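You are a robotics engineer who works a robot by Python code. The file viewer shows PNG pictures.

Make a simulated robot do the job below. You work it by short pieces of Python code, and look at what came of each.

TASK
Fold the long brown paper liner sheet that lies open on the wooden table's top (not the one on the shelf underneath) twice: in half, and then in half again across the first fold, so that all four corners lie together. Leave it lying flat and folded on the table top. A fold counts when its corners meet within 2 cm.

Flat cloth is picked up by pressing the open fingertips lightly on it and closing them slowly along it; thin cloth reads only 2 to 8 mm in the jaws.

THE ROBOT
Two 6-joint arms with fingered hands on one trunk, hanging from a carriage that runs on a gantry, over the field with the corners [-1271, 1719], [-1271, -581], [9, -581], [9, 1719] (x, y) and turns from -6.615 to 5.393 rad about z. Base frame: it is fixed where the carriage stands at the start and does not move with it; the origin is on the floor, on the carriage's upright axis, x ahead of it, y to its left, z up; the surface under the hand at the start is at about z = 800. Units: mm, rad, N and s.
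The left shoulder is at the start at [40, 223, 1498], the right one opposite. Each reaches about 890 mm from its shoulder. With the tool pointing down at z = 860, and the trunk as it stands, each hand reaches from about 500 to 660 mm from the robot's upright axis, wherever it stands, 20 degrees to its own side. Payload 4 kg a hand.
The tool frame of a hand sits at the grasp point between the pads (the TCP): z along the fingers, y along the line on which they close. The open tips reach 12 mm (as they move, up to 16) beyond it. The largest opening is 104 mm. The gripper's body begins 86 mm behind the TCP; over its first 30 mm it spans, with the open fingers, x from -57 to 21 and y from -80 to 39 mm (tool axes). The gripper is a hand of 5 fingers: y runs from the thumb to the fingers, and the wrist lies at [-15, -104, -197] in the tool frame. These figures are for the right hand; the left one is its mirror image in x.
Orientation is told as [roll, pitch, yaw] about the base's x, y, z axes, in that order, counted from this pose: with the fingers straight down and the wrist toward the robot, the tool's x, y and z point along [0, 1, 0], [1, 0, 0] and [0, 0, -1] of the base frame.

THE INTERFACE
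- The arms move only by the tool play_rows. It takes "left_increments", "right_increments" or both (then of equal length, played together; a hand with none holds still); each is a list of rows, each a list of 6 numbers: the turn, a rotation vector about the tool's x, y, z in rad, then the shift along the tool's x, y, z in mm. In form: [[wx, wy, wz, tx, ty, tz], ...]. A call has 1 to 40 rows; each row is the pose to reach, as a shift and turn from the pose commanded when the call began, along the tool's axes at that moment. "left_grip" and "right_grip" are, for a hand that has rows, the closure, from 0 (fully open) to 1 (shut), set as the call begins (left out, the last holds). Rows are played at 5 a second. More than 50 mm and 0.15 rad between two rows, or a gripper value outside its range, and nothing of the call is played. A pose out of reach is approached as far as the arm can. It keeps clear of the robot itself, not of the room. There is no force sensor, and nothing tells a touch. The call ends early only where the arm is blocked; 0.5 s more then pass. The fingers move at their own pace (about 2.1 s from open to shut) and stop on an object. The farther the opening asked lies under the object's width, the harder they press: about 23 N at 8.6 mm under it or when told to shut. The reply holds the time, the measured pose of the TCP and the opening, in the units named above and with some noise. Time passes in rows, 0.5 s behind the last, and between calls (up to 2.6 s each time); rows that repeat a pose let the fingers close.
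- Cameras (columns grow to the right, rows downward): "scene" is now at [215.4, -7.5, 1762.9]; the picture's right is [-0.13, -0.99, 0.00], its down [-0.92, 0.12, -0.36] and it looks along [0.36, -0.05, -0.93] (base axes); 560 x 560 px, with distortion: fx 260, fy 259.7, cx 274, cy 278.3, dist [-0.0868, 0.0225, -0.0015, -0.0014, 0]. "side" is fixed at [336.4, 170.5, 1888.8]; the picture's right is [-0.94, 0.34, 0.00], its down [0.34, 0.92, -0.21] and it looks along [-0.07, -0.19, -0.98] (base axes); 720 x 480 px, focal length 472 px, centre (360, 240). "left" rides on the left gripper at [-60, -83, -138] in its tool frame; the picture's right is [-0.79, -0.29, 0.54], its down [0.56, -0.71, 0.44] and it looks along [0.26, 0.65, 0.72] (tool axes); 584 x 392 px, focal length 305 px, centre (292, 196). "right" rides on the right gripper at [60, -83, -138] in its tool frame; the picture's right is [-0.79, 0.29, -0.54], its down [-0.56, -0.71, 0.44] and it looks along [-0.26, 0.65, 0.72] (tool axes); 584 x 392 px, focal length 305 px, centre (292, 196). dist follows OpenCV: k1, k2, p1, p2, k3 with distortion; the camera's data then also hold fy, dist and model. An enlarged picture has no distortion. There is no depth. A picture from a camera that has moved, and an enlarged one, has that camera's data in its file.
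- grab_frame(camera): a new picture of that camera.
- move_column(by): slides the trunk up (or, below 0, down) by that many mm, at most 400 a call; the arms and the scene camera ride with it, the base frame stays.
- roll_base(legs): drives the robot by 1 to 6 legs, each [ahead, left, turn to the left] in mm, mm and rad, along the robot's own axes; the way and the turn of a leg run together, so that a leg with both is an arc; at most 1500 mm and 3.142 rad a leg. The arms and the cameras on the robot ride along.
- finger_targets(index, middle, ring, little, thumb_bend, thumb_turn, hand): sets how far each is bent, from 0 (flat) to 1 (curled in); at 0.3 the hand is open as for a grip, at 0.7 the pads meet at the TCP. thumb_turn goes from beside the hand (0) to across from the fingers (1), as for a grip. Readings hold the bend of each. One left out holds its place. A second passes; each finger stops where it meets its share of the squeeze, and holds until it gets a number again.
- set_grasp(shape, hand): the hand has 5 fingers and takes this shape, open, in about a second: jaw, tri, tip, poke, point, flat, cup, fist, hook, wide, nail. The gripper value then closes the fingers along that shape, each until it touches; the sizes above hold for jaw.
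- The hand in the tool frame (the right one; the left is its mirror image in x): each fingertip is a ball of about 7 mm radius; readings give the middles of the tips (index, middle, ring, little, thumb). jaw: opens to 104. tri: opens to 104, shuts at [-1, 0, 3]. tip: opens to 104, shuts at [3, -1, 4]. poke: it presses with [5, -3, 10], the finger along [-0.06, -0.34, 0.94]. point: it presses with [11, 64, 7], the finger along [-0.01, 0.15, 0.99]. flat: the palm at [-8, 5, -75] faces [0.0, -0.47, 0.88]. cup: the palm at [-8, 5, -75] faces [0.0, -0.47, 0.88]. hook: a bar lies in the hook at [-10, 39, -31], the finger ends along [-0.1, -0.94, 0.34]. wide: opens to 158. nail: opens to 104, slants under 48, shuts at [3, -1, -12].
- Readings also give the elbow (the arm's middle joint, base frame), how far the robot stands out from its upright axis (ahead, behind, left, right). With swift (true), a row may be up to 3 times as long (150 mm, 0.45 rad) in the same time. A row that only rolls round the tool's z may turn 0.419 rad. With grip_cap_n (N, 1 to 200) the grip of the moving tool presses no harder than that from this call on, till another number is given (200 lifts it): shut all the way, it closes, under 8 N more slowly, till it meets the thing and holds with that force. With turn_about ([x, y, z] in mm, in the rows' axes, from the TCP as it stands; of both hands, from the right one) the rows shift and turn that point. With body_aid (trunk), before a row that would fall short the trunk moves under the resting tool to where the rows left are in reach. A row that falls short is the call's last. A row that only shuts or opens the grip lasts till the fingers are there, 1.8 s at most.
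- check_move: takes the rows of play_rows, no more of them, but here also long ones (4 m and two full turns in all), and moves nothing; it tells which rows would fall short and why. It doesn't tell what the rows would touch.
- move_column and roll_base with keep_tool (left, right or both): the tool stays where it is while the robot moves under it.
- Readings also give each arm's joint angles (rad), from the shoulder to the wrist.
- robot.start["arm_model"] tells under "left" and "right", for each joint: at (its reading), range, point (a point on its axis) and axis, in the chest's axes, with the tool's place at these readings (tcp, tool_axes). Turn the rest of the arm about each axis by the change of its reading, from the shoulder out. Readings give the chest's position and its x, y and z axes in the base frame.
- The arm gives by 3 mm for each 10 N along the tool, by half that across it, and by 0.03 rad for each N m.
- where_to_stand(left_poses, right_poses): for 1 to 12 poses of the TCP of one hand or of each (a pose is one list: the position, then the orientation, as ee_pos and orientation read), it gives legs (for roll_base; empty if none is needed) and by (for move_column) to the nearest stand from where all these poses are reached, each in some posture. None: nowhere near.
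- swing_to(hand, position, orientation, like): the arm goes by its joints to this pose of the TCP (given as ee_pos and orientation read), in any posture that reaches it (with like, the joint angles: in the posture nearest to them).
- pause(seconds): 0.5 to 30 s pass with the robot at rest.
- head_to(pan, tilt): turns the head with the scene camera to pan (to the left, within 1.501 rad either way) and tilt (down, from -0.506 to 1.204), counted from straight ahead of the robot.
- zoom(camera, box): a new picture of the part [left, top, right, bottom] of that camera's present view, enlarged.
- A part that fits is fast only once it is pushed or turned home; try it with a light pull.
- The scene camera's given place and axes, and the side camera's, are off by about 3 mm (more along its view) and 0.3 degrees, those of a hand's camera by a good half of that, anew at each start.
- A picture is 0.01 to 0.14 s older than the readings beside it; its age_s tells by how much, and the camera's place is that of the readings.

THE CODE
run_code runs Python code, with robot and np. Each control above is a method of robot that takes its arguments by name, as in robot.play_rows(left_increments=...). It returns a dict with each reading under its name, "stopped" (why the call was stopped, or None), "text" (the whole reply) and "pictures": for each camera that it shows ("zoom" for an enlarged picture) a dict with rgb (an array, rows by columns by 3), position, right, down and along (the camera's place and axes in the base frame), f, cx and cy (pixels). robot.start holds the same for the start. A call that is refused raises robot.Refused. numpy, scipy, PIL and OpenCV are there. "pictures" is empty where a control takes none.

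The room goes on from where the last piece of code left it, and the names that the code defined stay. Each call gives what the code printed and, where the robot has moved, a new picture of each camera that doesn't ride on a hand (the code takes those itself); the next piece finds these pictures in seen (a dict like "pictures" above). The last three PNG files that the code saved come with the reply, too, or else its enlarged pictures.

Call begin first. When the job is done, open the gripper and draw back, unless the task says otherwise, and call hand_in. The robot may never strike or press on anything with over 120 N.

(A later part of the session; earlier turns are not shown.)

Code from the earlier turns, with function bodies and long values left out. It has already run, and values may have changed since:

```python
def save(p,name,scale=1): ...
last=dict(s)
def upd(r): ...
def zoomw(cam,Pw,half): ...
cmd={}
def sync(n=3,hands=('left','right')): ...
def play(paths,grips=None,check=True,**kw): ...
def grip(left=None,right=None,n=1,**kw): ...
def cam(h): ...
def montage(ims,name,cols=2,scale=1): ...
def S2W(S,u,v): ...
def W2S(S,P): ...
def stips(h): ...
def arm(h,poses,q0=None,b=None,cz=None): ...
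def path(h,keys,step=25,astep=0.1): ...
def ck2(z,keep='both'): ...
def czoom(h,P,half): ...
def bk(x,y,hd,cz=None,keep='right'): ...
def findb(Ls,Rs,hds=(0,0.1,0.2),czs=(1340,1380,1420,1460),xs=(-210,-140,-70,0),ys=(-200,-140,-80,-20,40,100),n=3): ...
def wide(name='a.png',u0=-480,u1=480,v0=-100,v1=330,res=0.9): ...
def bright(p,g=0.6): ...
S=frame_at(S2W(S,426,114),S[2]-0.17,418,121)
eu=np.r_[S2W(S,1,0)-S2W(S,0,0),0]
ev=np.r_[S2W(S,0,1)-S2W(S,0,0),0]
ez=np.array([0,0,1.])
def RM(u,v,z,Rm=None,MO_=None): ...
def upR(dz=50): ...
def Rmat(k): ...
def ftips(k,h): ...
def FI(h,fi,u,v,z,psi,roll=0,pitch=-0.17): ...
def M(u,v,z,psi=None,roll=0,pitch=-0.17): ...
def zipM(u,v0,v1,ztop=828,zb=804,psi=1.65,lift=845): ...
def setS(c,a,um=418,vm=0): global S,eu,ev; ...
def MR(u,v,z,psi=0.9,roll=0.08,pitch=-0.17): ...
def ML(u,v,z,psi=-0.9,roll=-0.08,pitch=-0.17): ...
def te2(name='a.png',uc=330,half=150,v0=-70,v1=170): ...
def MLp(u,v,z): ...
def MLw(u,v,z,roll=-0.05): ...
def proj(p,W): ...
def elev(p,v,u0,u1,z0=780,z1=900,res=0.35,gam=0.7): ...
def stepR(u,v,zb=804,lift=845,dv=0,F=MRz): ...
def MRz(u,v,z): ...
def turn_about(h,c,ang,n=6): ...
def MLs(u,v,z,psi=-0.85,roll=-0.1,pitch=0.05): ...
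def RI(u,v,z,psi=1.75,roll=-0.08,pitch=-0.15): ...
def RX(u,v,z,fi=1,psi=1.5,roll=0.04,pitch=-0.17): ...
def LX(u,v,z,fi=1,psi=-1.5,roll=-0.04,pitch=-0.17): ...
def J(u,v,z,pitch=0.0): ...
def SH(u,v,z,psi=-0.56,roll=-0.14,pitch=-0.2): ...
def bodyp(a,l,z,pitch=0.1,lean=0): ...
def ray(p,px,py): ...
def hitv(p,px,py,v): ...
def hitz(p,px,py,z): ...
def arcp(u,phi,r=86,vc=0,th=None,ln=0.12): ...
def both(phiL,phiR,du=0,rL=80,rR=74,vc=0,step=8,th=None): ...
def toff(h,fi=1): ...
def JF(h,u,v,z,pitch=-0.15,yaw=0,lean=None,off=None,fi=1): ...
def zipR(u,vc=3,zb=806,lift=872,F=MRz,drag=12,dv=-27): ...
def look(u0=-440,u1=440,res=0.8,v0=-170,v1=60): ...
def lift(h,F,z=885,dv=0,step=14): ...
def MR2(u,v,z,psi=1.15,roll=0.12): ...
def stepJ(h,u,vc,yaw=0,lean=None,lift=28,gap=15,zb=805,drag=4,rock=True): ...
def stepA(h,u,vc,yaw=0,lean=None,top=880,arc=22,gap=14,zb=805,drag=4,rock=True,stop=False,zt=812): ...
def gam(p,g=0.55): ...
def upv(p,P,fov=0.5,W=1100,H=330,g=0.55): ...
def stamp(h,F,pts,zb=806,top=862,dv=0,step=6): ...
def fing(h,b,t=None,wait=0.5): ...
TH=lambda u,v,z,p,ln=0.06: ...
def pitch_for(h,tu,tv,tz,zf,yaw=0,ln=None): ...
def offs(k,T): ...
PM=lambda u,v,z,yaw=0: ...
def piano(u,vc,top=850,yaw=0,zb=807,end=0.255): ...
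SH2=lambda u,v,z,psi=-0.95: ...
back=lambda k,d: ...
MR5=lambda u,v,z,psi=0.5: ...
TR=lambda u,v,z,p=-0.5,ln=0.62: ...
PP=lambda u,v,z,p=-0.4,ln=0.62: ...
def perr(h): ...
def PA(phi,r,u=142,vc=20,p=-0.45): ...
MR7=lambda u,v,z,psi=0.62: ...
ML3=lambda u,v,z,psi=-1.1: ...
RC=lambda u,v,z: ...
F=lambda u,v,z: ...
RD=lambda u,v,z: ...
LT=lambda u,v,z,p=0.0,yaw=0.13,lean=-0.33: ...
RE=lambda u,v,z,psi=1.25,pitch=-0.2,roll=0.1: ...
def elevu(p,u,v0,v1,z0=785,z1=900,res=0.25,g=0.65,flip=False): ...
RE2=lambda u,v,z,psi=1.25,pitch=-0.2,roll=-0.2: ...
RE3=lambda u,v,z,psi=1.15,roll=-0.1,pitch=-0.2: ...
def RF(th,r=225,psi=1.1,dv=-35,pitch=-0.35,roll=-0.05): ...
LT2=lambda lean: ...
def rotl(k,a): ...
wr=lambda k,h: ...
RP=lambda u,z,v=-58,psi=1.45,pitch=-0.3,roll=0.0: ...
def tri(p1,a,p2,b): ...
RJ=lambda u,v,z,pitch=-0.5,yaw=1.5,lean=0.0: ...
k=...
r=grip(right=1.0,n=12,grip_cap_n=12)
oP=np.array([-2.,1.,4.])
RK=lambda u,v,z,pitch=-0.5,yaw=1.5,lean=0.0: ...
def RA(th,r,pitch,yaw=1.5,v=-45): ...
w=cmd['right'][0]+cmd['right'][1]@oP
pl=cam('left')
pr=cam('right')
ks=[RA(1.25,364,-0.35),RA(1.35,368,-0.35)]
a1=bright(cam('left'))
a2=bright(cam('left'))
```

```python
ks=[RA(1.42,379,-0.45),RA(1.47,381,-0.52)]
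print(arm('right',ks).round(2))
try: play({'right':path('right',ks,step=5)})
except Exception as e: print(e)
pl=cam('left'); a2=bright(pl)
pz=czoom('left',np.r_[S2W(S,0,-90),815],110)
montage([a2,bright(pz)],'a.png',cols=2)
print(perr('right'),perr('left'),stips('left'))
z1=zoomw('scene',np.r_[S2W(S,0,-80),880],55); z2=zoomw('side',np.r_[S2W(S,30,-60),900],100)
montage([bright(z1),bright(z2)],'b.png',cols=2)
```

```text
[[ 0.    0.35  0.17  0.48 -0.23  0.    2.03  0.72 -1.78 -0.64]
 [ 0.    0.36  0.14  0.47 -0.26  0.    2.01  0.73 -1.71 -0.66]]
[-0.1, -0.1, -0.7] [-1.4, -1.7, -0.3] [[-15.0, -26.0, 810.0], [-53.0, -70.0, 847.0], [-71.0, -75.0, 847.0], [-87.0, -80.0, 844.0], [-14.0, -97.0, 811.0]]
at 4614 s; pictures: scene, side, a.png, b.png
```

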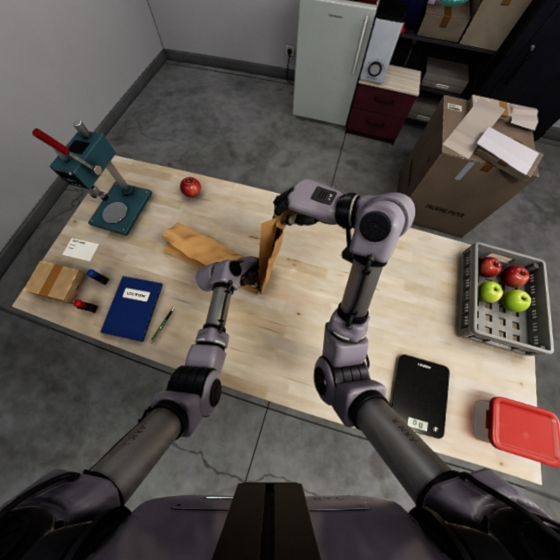

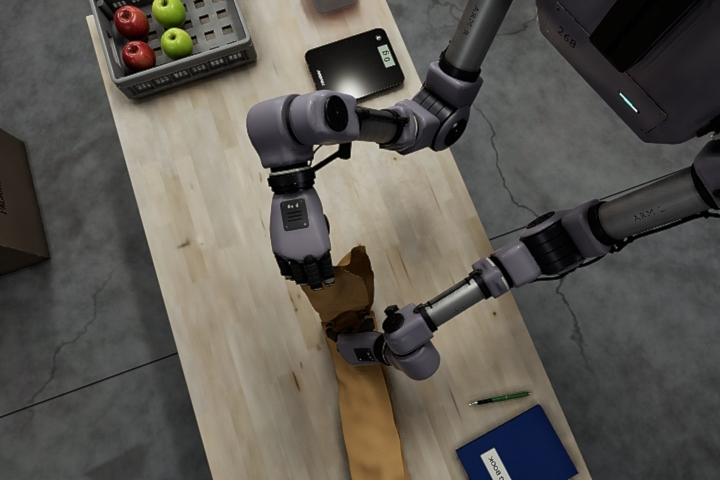

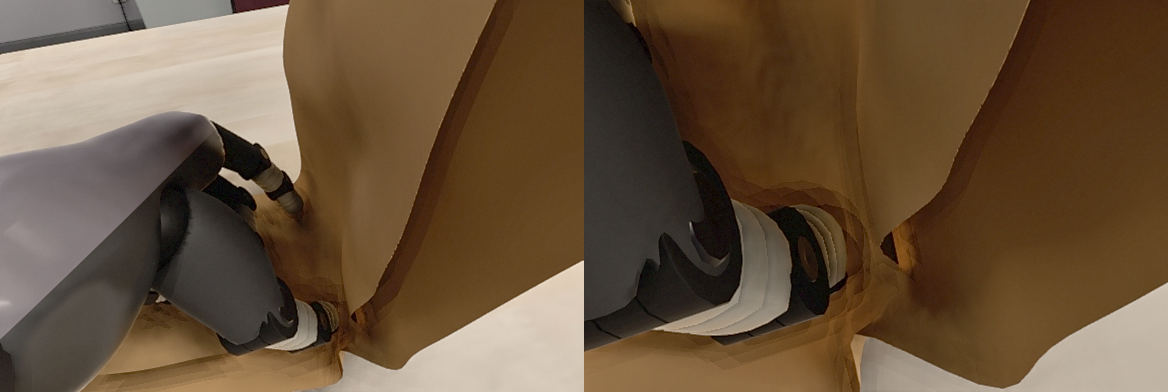

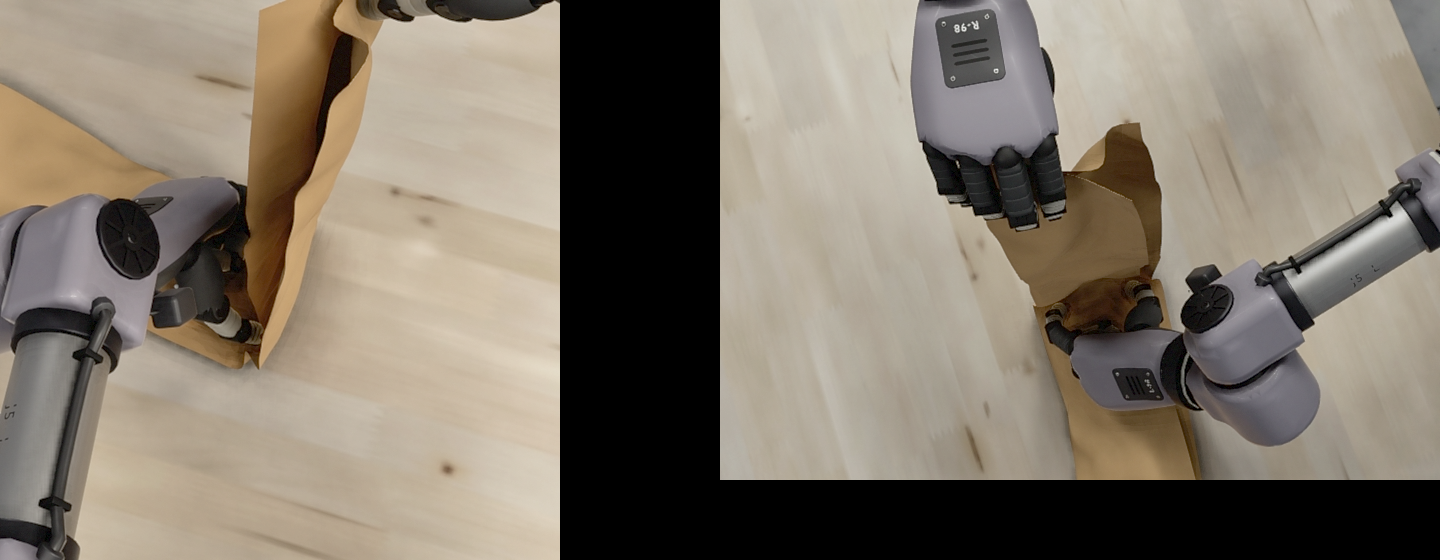

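```python
play({'right':path('right',[RA(1.45,366,-0.45)],step=5)})
k=cmd['left']
play({'left':path('left',[(k[0]+ez*14-eu*6,k[1]),(k[0]+ez*70-eu*50,k[1]),(k[0]+ez*130-eu*90-ev*20,k[1])],step=10)})
play({'left':path('left',[bodyp(430,300,1020,0.0,-0.2)],step=22)})
wide('w.png',-480,320,-200,110,res=0.85)
pl=cam('left'); pr=cam('right'); montage([bright(pl),bright(pr)],'a.png',cols=2)
```

```text
Traceback (most recent call last):
  File "code655", line 2, in <module>
    play({'right':path('right',[RA(1.45,366,-0.45)],step=5)})
    ~~~~^^^^^^^^^^^^^^^^^^^^^^^^^^^^^^^^^^^^^^^^^^^^^^^^^^^^^
  File "code9", line 12, in play
    if bad: raise RuntimeError('would fall short: %s'%bad)
            ^^^^^^^^^^^^^^^^^^^^^^^^^^^^^^^^^^^^^^^^^^^^^^
RuntimeError: would fall short: [('right hand would fall short', "row 3, 4 (row 3: the arm would meet the robot's body; short by 7.0 mm and 0.035 rad; another posture of the arm reaches the last pose; with body_aid the robot looks for a place from which the rows are in reach)")]
at 4614 s; pictures: scene, side
```

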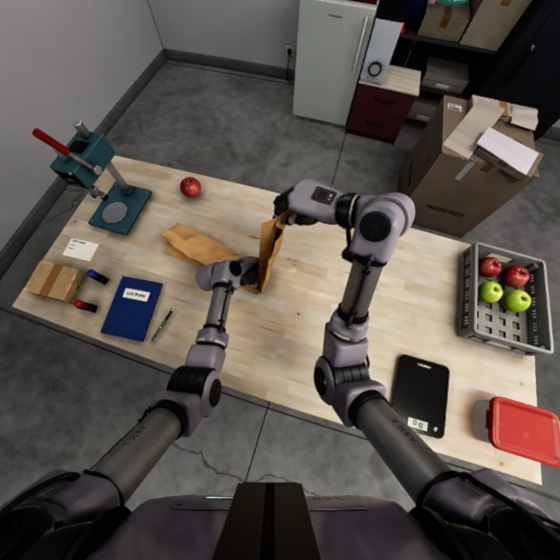

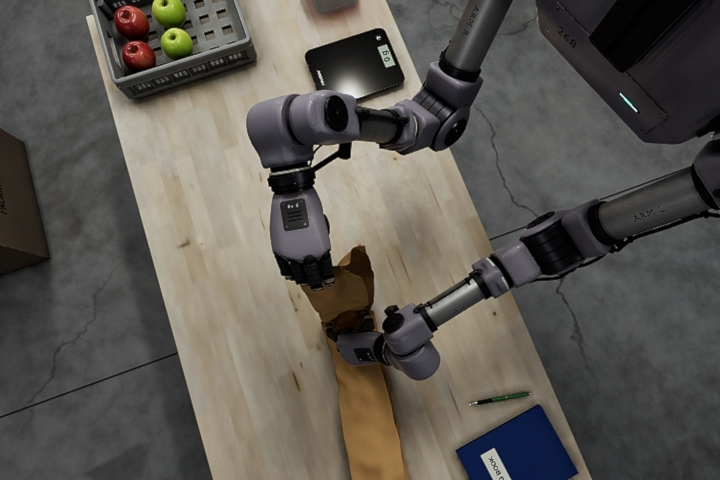

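```python
play({'right':path('right',[RA(1.41,369,-0.5)],step=5)})
k=cmd['left']
play({'left':path('left',[(k[0]+ez*14-eu*6,k[1]),(k[0]+ez*70-eu*50,k[1]),(k[0]+ez*130-eu*90-ev*20,k[1])],step=10)})
play({'left':path('left',[bodyp(400,300,1020,0.0,-0.2)],step=22)})
wide('w.png',-480,320,-200,110,res=0.85)
pl=cam('left'); pr=cam('right'); montage([bright(pl),bright(pr)],'a.png',cols=2)
```

```text
at 4624 s; pictures: scene, side, w.png, a.png
```

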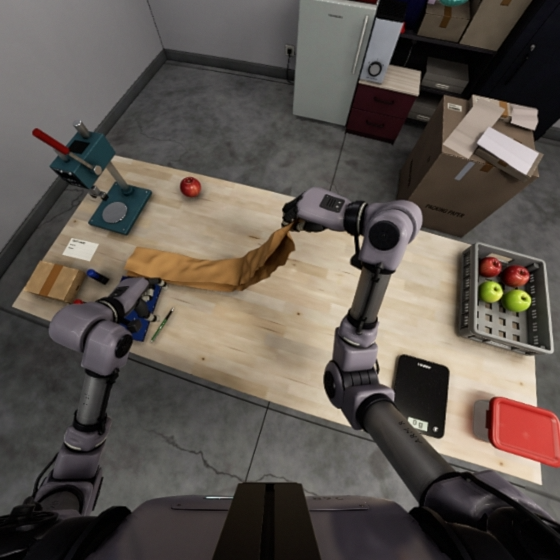

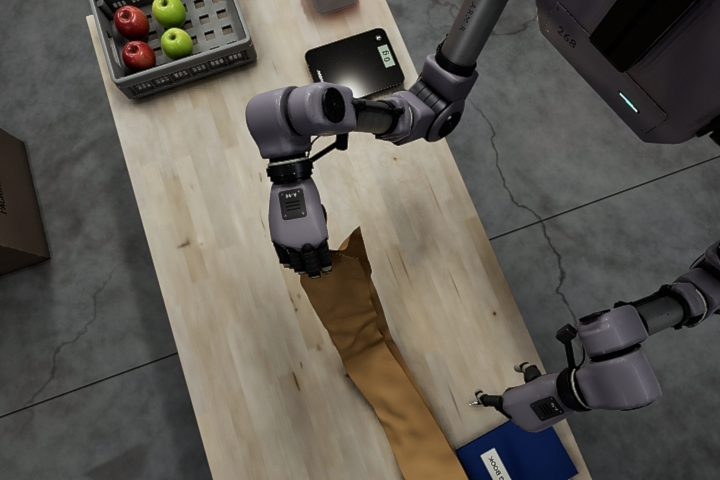

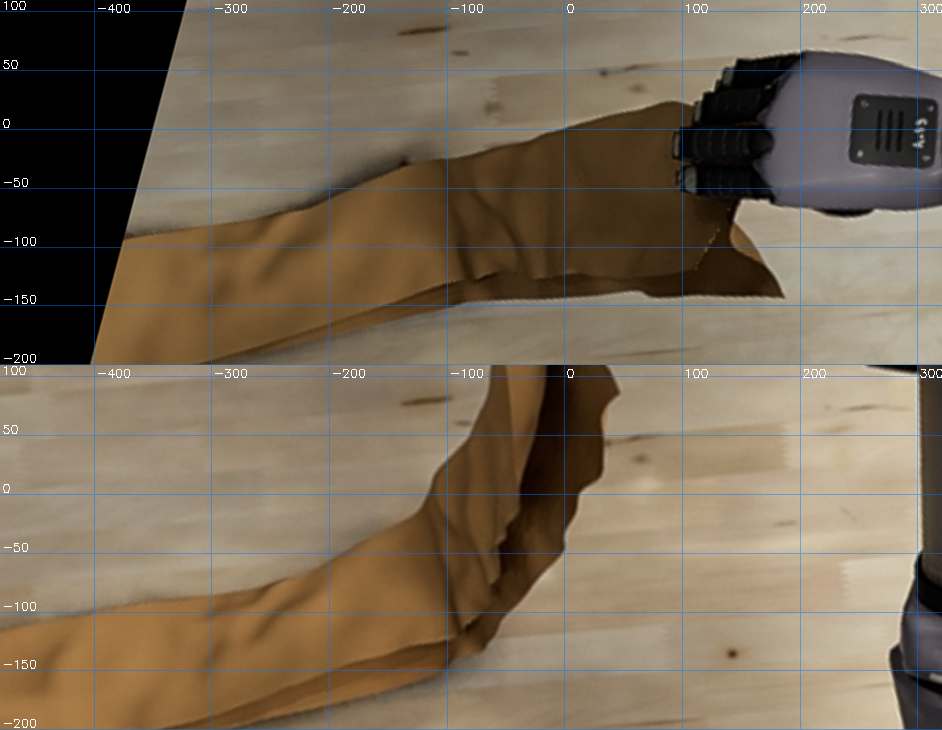

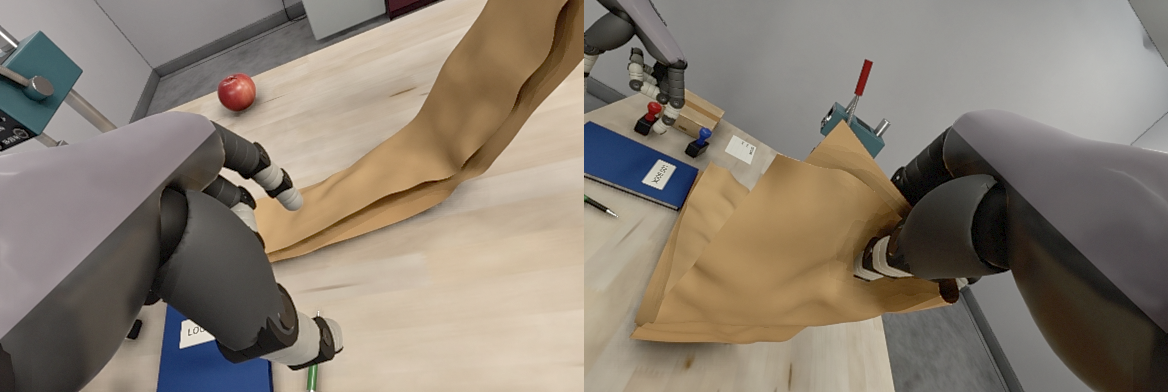

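```python
ks=[RK(150,-20,1160,-0.4),RK(300,0,1150,-0.3),RK(420,-10,1150,-0.25)]
print(arm('right',ks).round(2))
play({'right':path('right',ks,step=12)})
wide('w.png',-300,600,-220,150,res=0.9)
```

```text
[[ 0.    0.35  0.32  0.43  0.15  0.    2.07  1.05 -1.68 -0.54]
 [ 0.    0.27  0.46  0.29  0.8   0.    2.05  1.54 -1.39 -0.58]
 [ 0.    0.06  0.55 -0.13  1.59  0.    1.94  2.31 -0.86 -1.08]]
at 4631 s; pictures: scene, side, w.png
```

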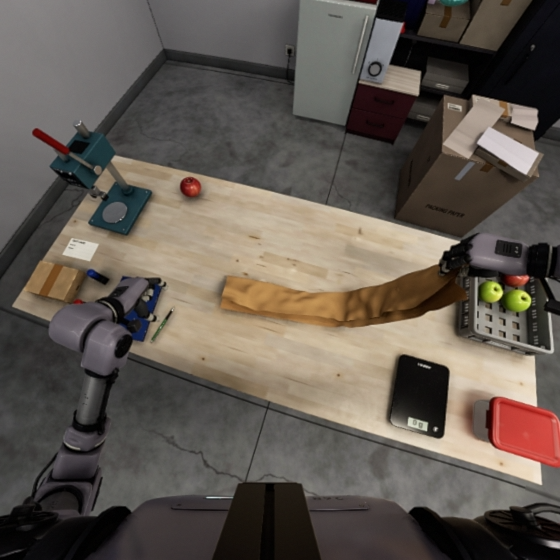

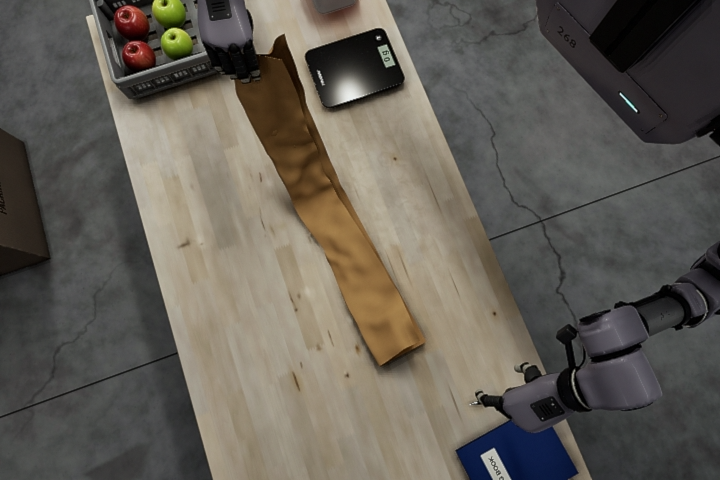

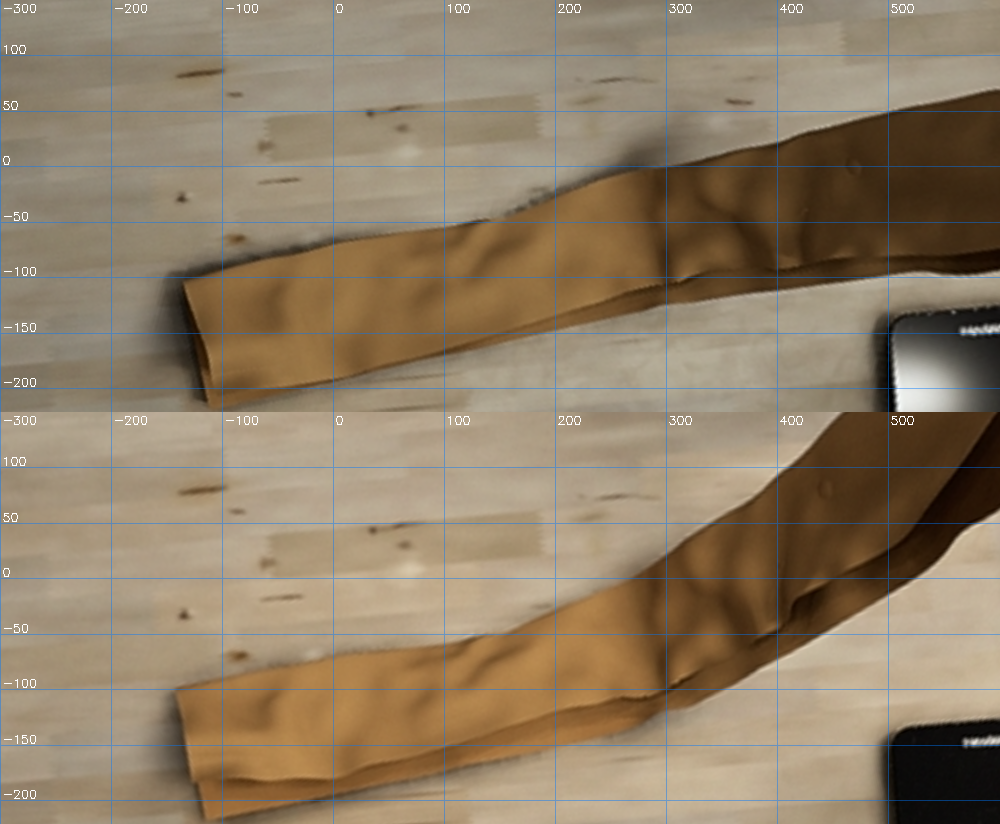

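```python
setS(S2W(S,277,-5),S[2]+0.225,0,0); print(S)
r=robot.set_grasp(shape='flat',hand='left'); upd(r); sync()
play({'left':[cmd['left']]*4},{'left':0.4},check=False,grip_cap_n=200)
w=cmd['right'][0]+cmd['right'][1]@oP; print(W2S(S,w),w[2],last['right_gripper_width'])
LP=lambda u,v,z,psi=-1.25: FI('left',1,u,v,z,psi,-0.1,-0.2)
print(ftips(LP(-385,-45,808),'left').round(0), wr(LP(-385,-45,808),'left'))
Ls=[LP(-385,-45,808),LP(-385,-45,900)]
Rs=[cmd['right'],RA(1.3,365,-0.3,1.45),RA(1.57,365,-0.1,1.45),RA(2.0,368,0.1,1.45),RA(2.5,370,0.2,1.45)]
print([wr(k,'right') for k in Rs])
b=findb(Ls,Rs,hds=(0.15,0.3,0.45),czs=(1400,1450,1500),xs=(-260,-200,-140,-80),ys=(0,50,100,150,200,250),n=5)
print('late'); b=findb(Ls,Rs[2:],hds=(0.15,0.3,0.45),czs=(1400,1450,1500),xs=(-260,-200,-140,-80),ys=(0,50,100,150,200,250),n=5)
```

```text
[ 376.206 -181.426    0.135]
(np.float64(138.24690225869438), np.float64(-36.345203984285725)) 1150.0697860212517 0.1
[[-388.  -71.  812.]
 [-385.  -45.  808.]
 [-402.  -25.  808.]
 [-434.   -9.  813.]
 [-422. -107.  829.]] [-620. -104.  938.]
[array([ 286.,  -69., 1319.]), array([ 259.,  -51., 1316.]), array([ 126.,  -47., 1358.]), array([ -67.,  -42., 1348.]), array([-231.,  -40., 1242.])]
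(-0.1, 0.15, 1500, -140, 200, [0.0, 0.18, 0.18, -0.22, 0.79, 1164.37, -0.97], [0.0, 0.13, -0.0, -0.2, 0.91, 1164.38, -1.51])
(-0.14, 0.3, 1450, -200, 150, [0.0, 0.08, 0.14, -0.26, 0.52, 1134.38, -1.04], [0.0, 0.1, -0.02, -0.09, 1.06, 1127.82, -1.3])
(-0.16, 0.3, 1400, -260, 150, [0.0, 0.01, 0.12, -0.28, 0.35, 1108.76, -1.03], [0.0, 0.06, -0.07, -0.03, 0.65, 1108.14, -1.77])
late
(-0.1, 0.15, 1500, -140, 200, [0.0, 0.18, 0.18, -0.22, 0.79, 1164.37, -0.97], [0.0, 0.2, -0.0, -0.2, 1.68, 1164.38, -1.51])
(-0.13, 0.15, 1450, -200, 200, [0.0, 0.22, 0.15, -0.25, 0.88, 1123.04, -1.06], [0.0, 0.25, -0.07, -0.15, 1.49, 1138.95, -1.82])
(-0.14, 0.3, 1450, -200, 150, [0.0, 0.08, 0.14, -0.26, 0.52, 1134.38, -1.04], [0.0, 0.1, -0.02, -0.09, 1.69, 1127.82, -1.3])
(-0.16, 0.3, 1400, -260, 150, [0.0, 0.01, 0.12, -0.28, 0.35, 1108.76, -1.03], [0.0, 0.22, -0.07, -0.03, 1.48, 1108.14, -1.77])
(-0.21, 0.15, 1500, -140, 250, [0.0, 0.17, 0.07, -0.33, 0.74, 1172.76, -0.89], [0.0, 0.19, 0.06, -0.02, 1.52, 1161.16, -1.49])
at 4639 s; pictures: scene, side
```

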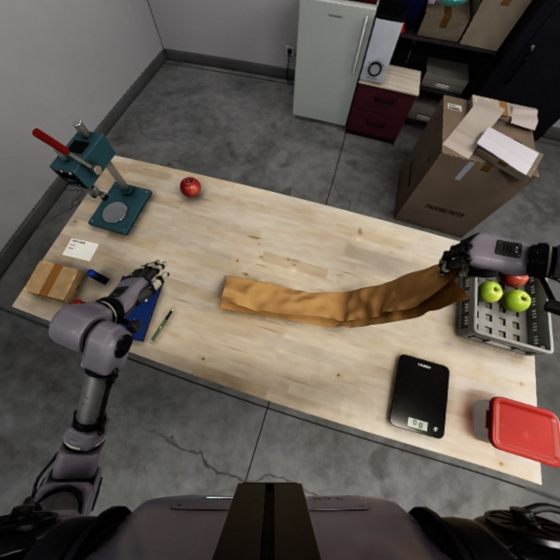

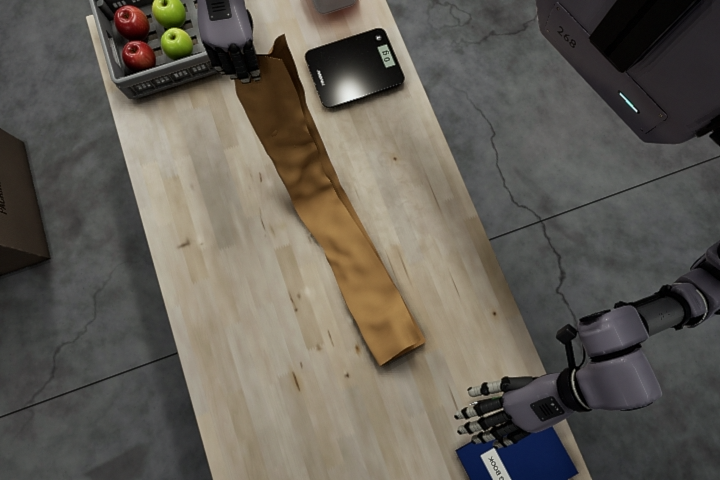

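```python
LP=lambda u,v,z,psi=-1.05: FI('left',1,u,v,z,psi,-0.1,-0.2)
Ls=[LP(-392,-40,808),LP(-392,-40,900)]
Rs=[cmd['right'],RA(1.57,365,-0.15,1.35),RA(2.0,368,0.05,1.35),RA(2.5,370,0.15,1.35)]
print(wr(Ls[0],'left'),[wr(k,'right') for k in Rs])
b=findb(Ls,Rs,hds=(0.3,0.4,0.5),czs=(1420,1470,1520),xs=(-200,-150,-100,-50),ys=(40,70,100,130,160,190),n=6)
```

```text
[-610. -144.  938.] [array([ 286.,  -69., 1319.]), array([ 135.,  -62., 1351.]), array([ -57.,  -53., 1344.]), array([-221.,  -48., 1239.])]
(-0.09, 0.3, 1470, -200, 100, [0.0, 0.13, 0.23, -0.17, 0.65, 1140.24, -0.97], [0.0, 0.11, 0.07, -0.21, 1.26, 1145.75, -1.13])
(-0.18, 0.3, 1470, -200, 160, [0.0, 0.16, 0.1, -0.3, 0.71, 1147.39, -0.91], [0.0, 0.07, 0.13, -0.03, 0.96, 1139.54, -1.1])
(-0.24, 0.3, 1470, -200, 190, [0.0, 0.16, 0.04, -0.36, 0.7, 1152.61, -0.87], [0.0, 0.05, 0.16, 0.08, 0.72, 1137.62, -1.03])
at 4639 s; pictures: none, as the robot has not moved
```

```python
play({'right':path('right',[RK(130,-40,1150,-0.25,1.35)],step=8)})
ck2(1470,'right')
bk(-190,105,0.3,keep='right')
play({'left':path('left',[LP(-420,-80,980,-0.8),LP(-400,-40,920)],step=20)})
wide('w.png',-520,200,-200,110,res=0.7)
pl=cam('left'); pr=cam('right'); montage([bright(pl),bright(pr)],'a.png',cols=2)
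```

```text
col None 1468.3 [-534.3 -179.8 1087.9] [ 131.7  -43.2 1153.4]
[-192.0, 104.5, 0.299] None [ 131.5  -43.4 1152.5] [-722.5 -178.5 1088.6]
Traceback (most recent call last):
  File "code660", line 5, in <module>
    play({'left':path('left',[LP(-420,-80,980,-0.8),LP(-400,-40,920)],step=20)})
    ~~~~^^^^^^^^^^^^^^^^^^^^^^^^^^^^^^^^^^^^^^^^^^^^^^^^^^^^^^^^^^^^^^^^^^^^^^^^
  File "code9", line 12, in play
    if bad: raise RuntimeError('would fall short: %s'%bad)
            ^^^^^^^^^^^^^^^^^^^^^^^^^^^^^^^^^^^^^^^^^^^^^^
RuntimeError: would fall short: [('left hand would fall short', "row 13, 14, 15, 16, 17, 18 (row 13: the arm would meet the robot's body; short by 9.0 mm and 0.035 rad; another posture of the arm reaches the last pose; with body_aid the robot looks for a place from which the rows are in reach)")]
at 4650 s; pictures: scene, side
```

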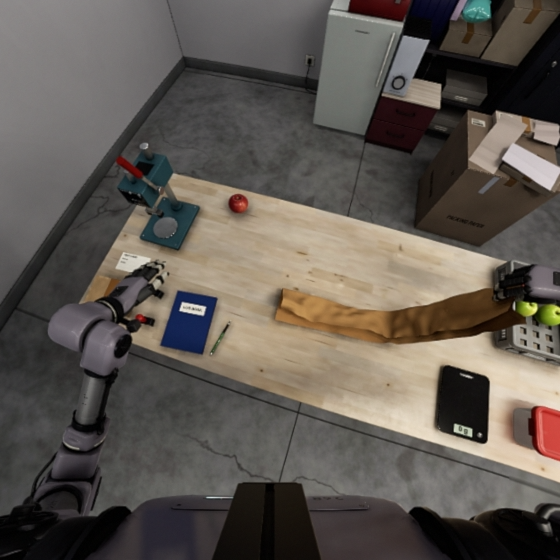

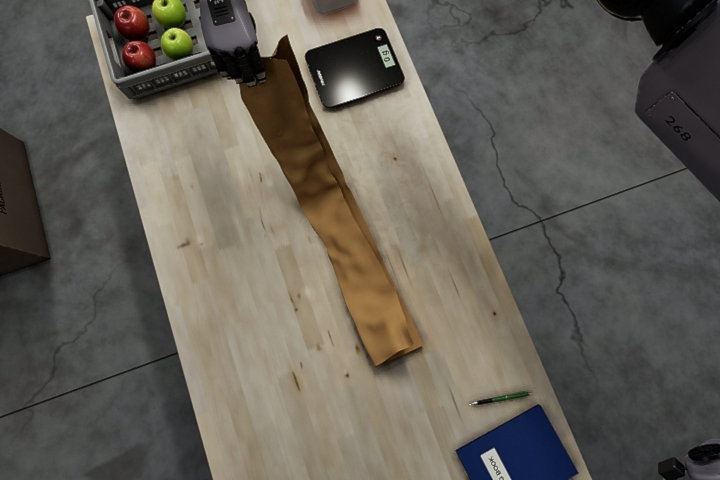

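```python
bk(-192,72,0.3,keep='right')
LP=lambda u,v,z,psi=-1.2: FI('left',1,u,v,z,psi,-0.1,-0.2)
print(arm('left',[LP(-400,-40,920),LP(-395,-40,808)]).round(2))
play({'left':path('left',[LP(-480,-80,1000,-0.9),LP(-440,-40,930)],step=20)})
wide('w.png',-520,200,-200,110,res=0.7)
pl=cam('left'); pr=cam('right'); montage([bright(pl),bright(pr)],'a.png',cols=2)
```

```text
[-196.3, 75.4, 0.305] None [ 130.5  -43.2 1152.1] [-692.2 -182.  1088.6]
[[ 0.    0.35  0.32  0.27 -0.08  0.    1.23  0.77 -1.42 -1.39]
 [ 0.04  0.    0.33  0.44 -0.07  0.    0.63  0.87 -1.11 -1.71]]
at 4657 s; pictures: scene, side, w.png, a.png
```

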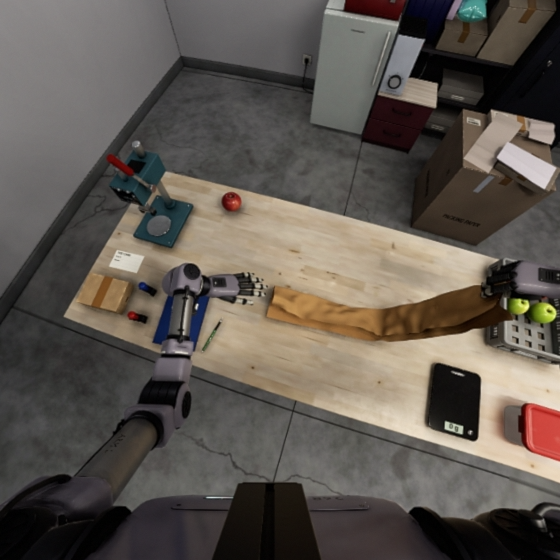

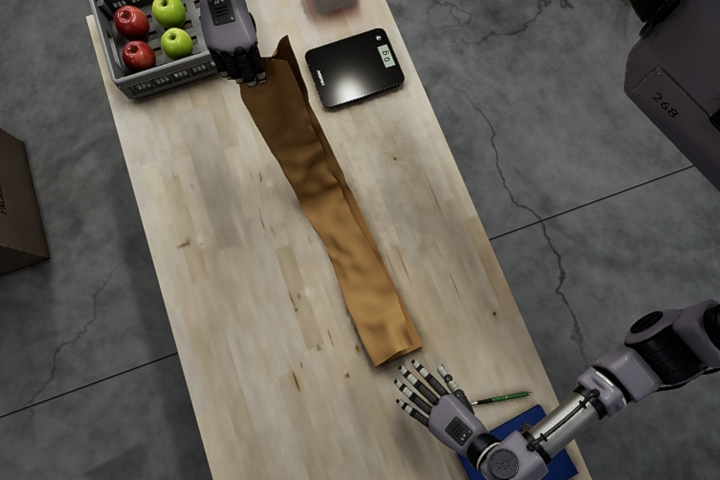

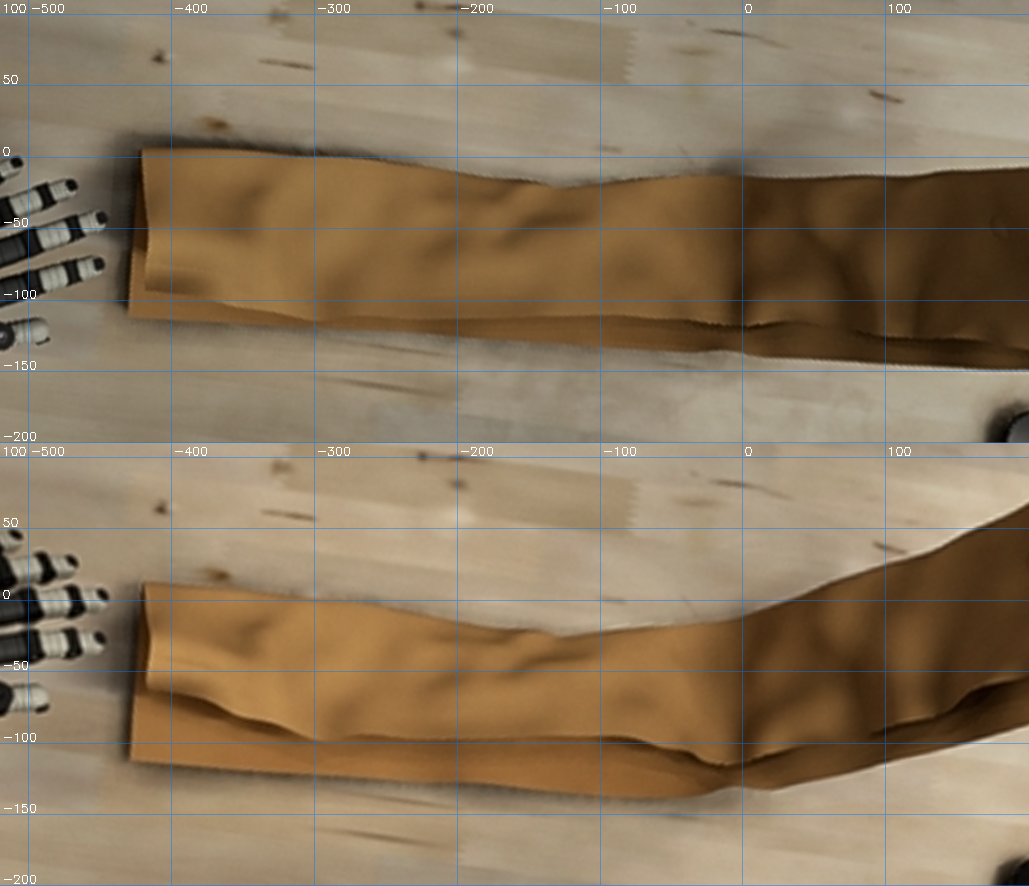

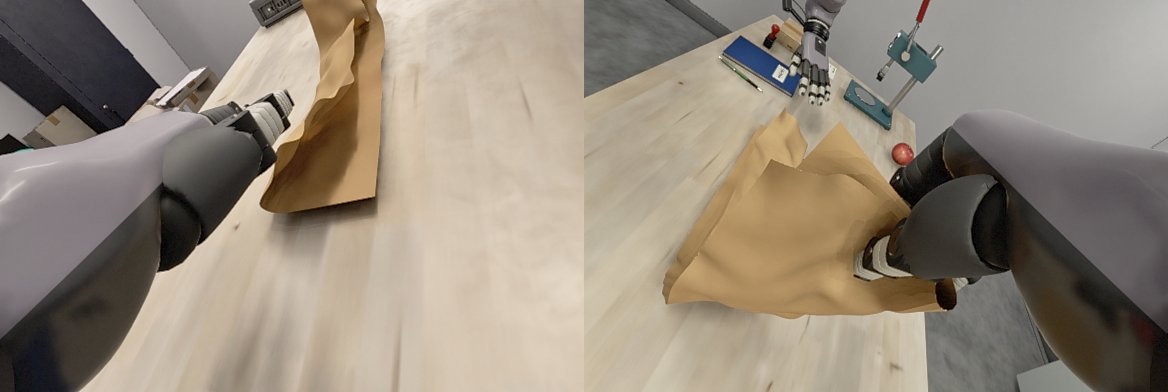

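```python
ck2(1440,'both')
print(arm('left',[LP(-393,-32,808)]).round(2))
play({'left':path('left',[LP(-396,-18,905),LP(-393,-22,860),LP(-393,-30,825),LP(-393,-31,807)],step=8)})
print(stips('left'))
wide('w.png',-520,200,-200,110,res=0.7)
pl=cam('left'); pr=cam('right'); montage([bright(pl),bright(pr)],'a.png',cols=2)
```

```text
col None 1443.2 [-526.8  -91.9  888.9] [ 130.3  -43.1 1152.3]
[[ 0.    0.03  0.33  0.58 -0.07  0.    0.42  0.92 -1.08 -1.78]]
[[-395.0, -56.0, 813.0], [-394.0, -28.0, 807.0], [-412.0, -8.0, 808.0], [-444.0, 5.0, 813.0], [-427.0, -93.0, 829.0]]
at 4664 s; pictures: scene, side, w.png, a.png
```

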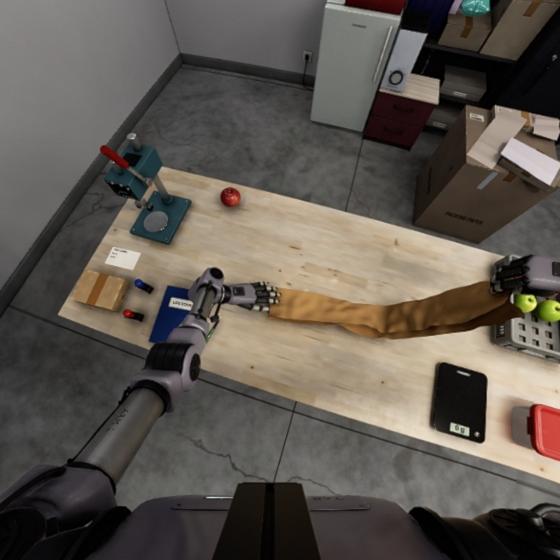

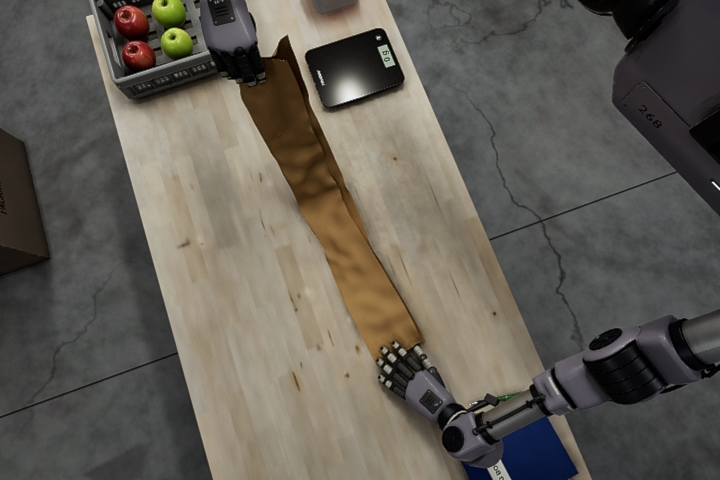

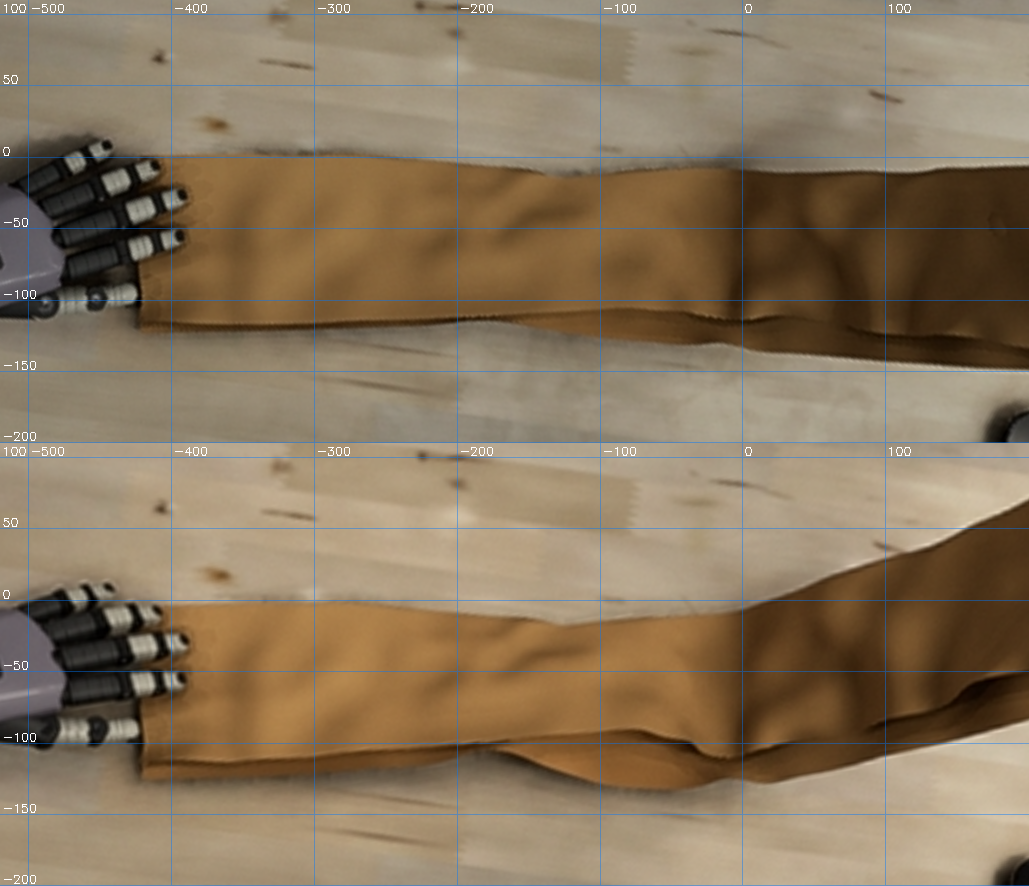

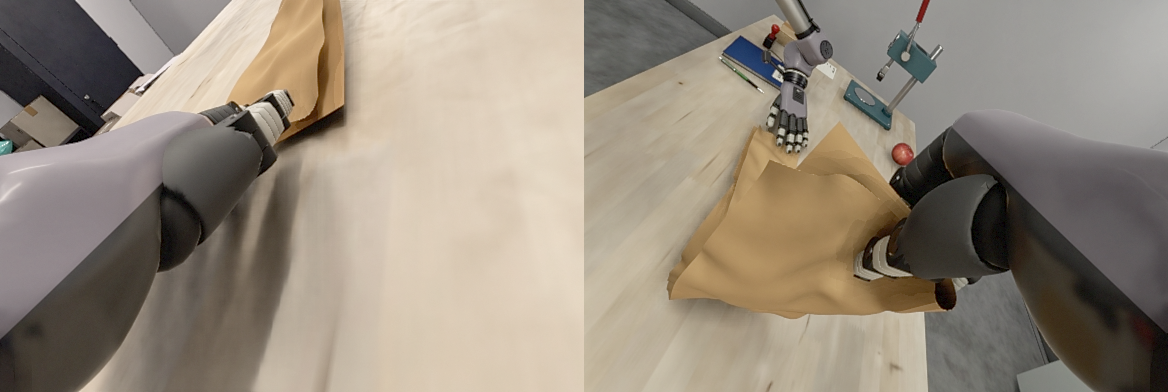

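```python
def RA(th,r,pitch,yaw=1.38,v=-48): return RK(-5+r*np.cos(th),v,803+r*np.sin(th),pitch,yaw)
ks=[RA(1.35,368,-0.25),RA(1.57,368,-0.18),RA(1.75,368,-0.1),RA(1.95,368,0.0)]
print(arm('right',ks).round(2))
play({'right':path('right',ks,step=12)})
pl=cam('left'); pr=cam('right'); montage([bright(pl),bright(pr)],'a.png',cols=2)
z1=zoomw('scene',np.r_[S2W(S,-150,-60),930],110); z2=zoomw('side',np.r_[S2W(S,-150,-60),900],170)
montage([bright(z1),bright(z2)],'b.png',cols=2)
```

```text
[[ 0.    0.07  0.4  -0.16  1.56  0.    1.59  2.46 -1.17 -1.46]
 [ 0.    0.09  0.61 -0.05  1.45  0.    1.9   2.14 -1.08 -1.07]
 [ 0.    0.18  0.43  0.15  1.07  0.    2.08  1.68 -1.36 -0.69]
 [ 0.    0.26  0.19  0.29  0.56  0.    2.15  1.24 -1.82 -0.56]]
at 4670 s; pictures: scene, side, a.png, b.png
```

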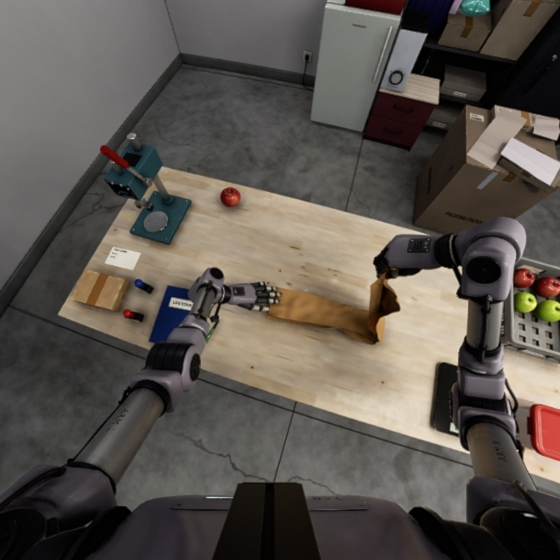

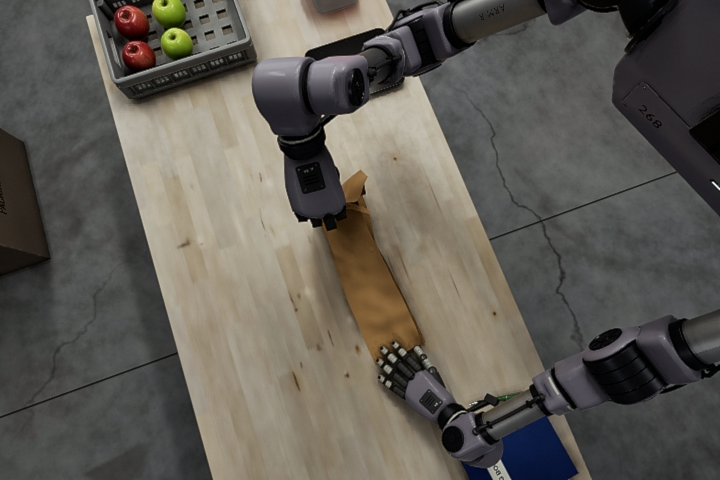

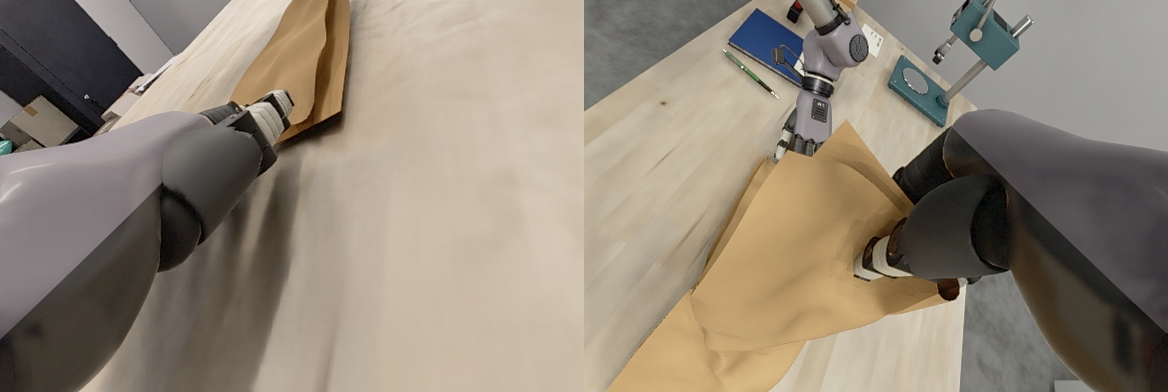

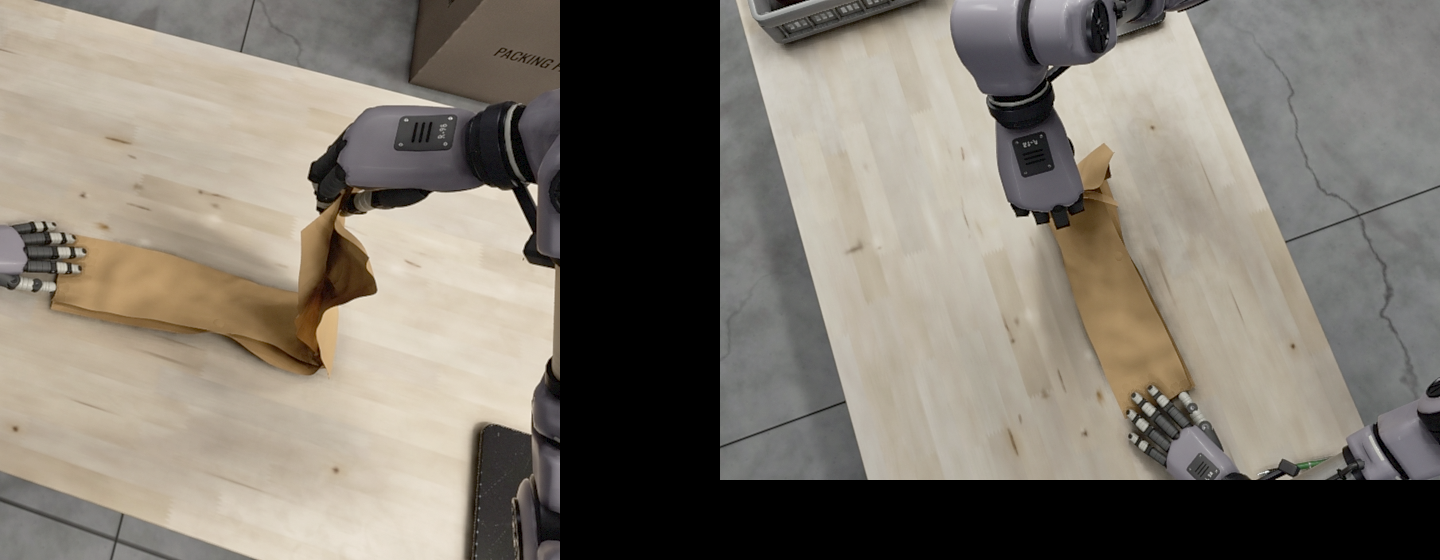

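```python
ks=[RA(2.15,368,0.05),RA(2.3,368,0.08),RA(2.42,368,0.1)]
print(arm('right',ks).round(2))
for k in ks:
    try: play({'right':path('right',[k],step=12)})
    except Exception as e: print(e); break
w=cmd['right'][0]+cmd['right'][1]@oP; print(W2S(S,w),w[2])
pl=cam('left'); pr=cam('right'); montage([bright(pl),bright(pr)],'a.png',cols=2)
z1=zoomw('scene',np.r_[S2W(S,-180,-60),900],100); z2=zoomw('side',np.r_[S2W(S,-180,-60),900],170)
montage([bright(z1),bright(z2)],'b.png',cols=2)
```

```text
[[ 0.    0.27 -0.04  0.33  0.13  0.    2.1   0.79 -2.05 -0.72]
 [ 0.    0.3  -0.04  0.32 -0.11  0.    2.    0.48 -2.05 -0.91]
 [ 0.    0.35  0.04  0.3  -0.23  0.    1.9   0.3  -1.97 -1.01]]
would fall short: [('right hand would fall short', 'row 6, 7 (row 6: joint 5 at its end (1 is at the shoulder); short by 7.0 mm and 0.017 rad; another posture of the arm reaches the last pose; with body_aid the robot looks for a place from which the rows are in reach)')]
(np.float64(-141.22654593727356), np.float64(-48.00000000000005)) 1144.857175121424
at 4670 s; pictures: scene, side, a.png, b.png
```

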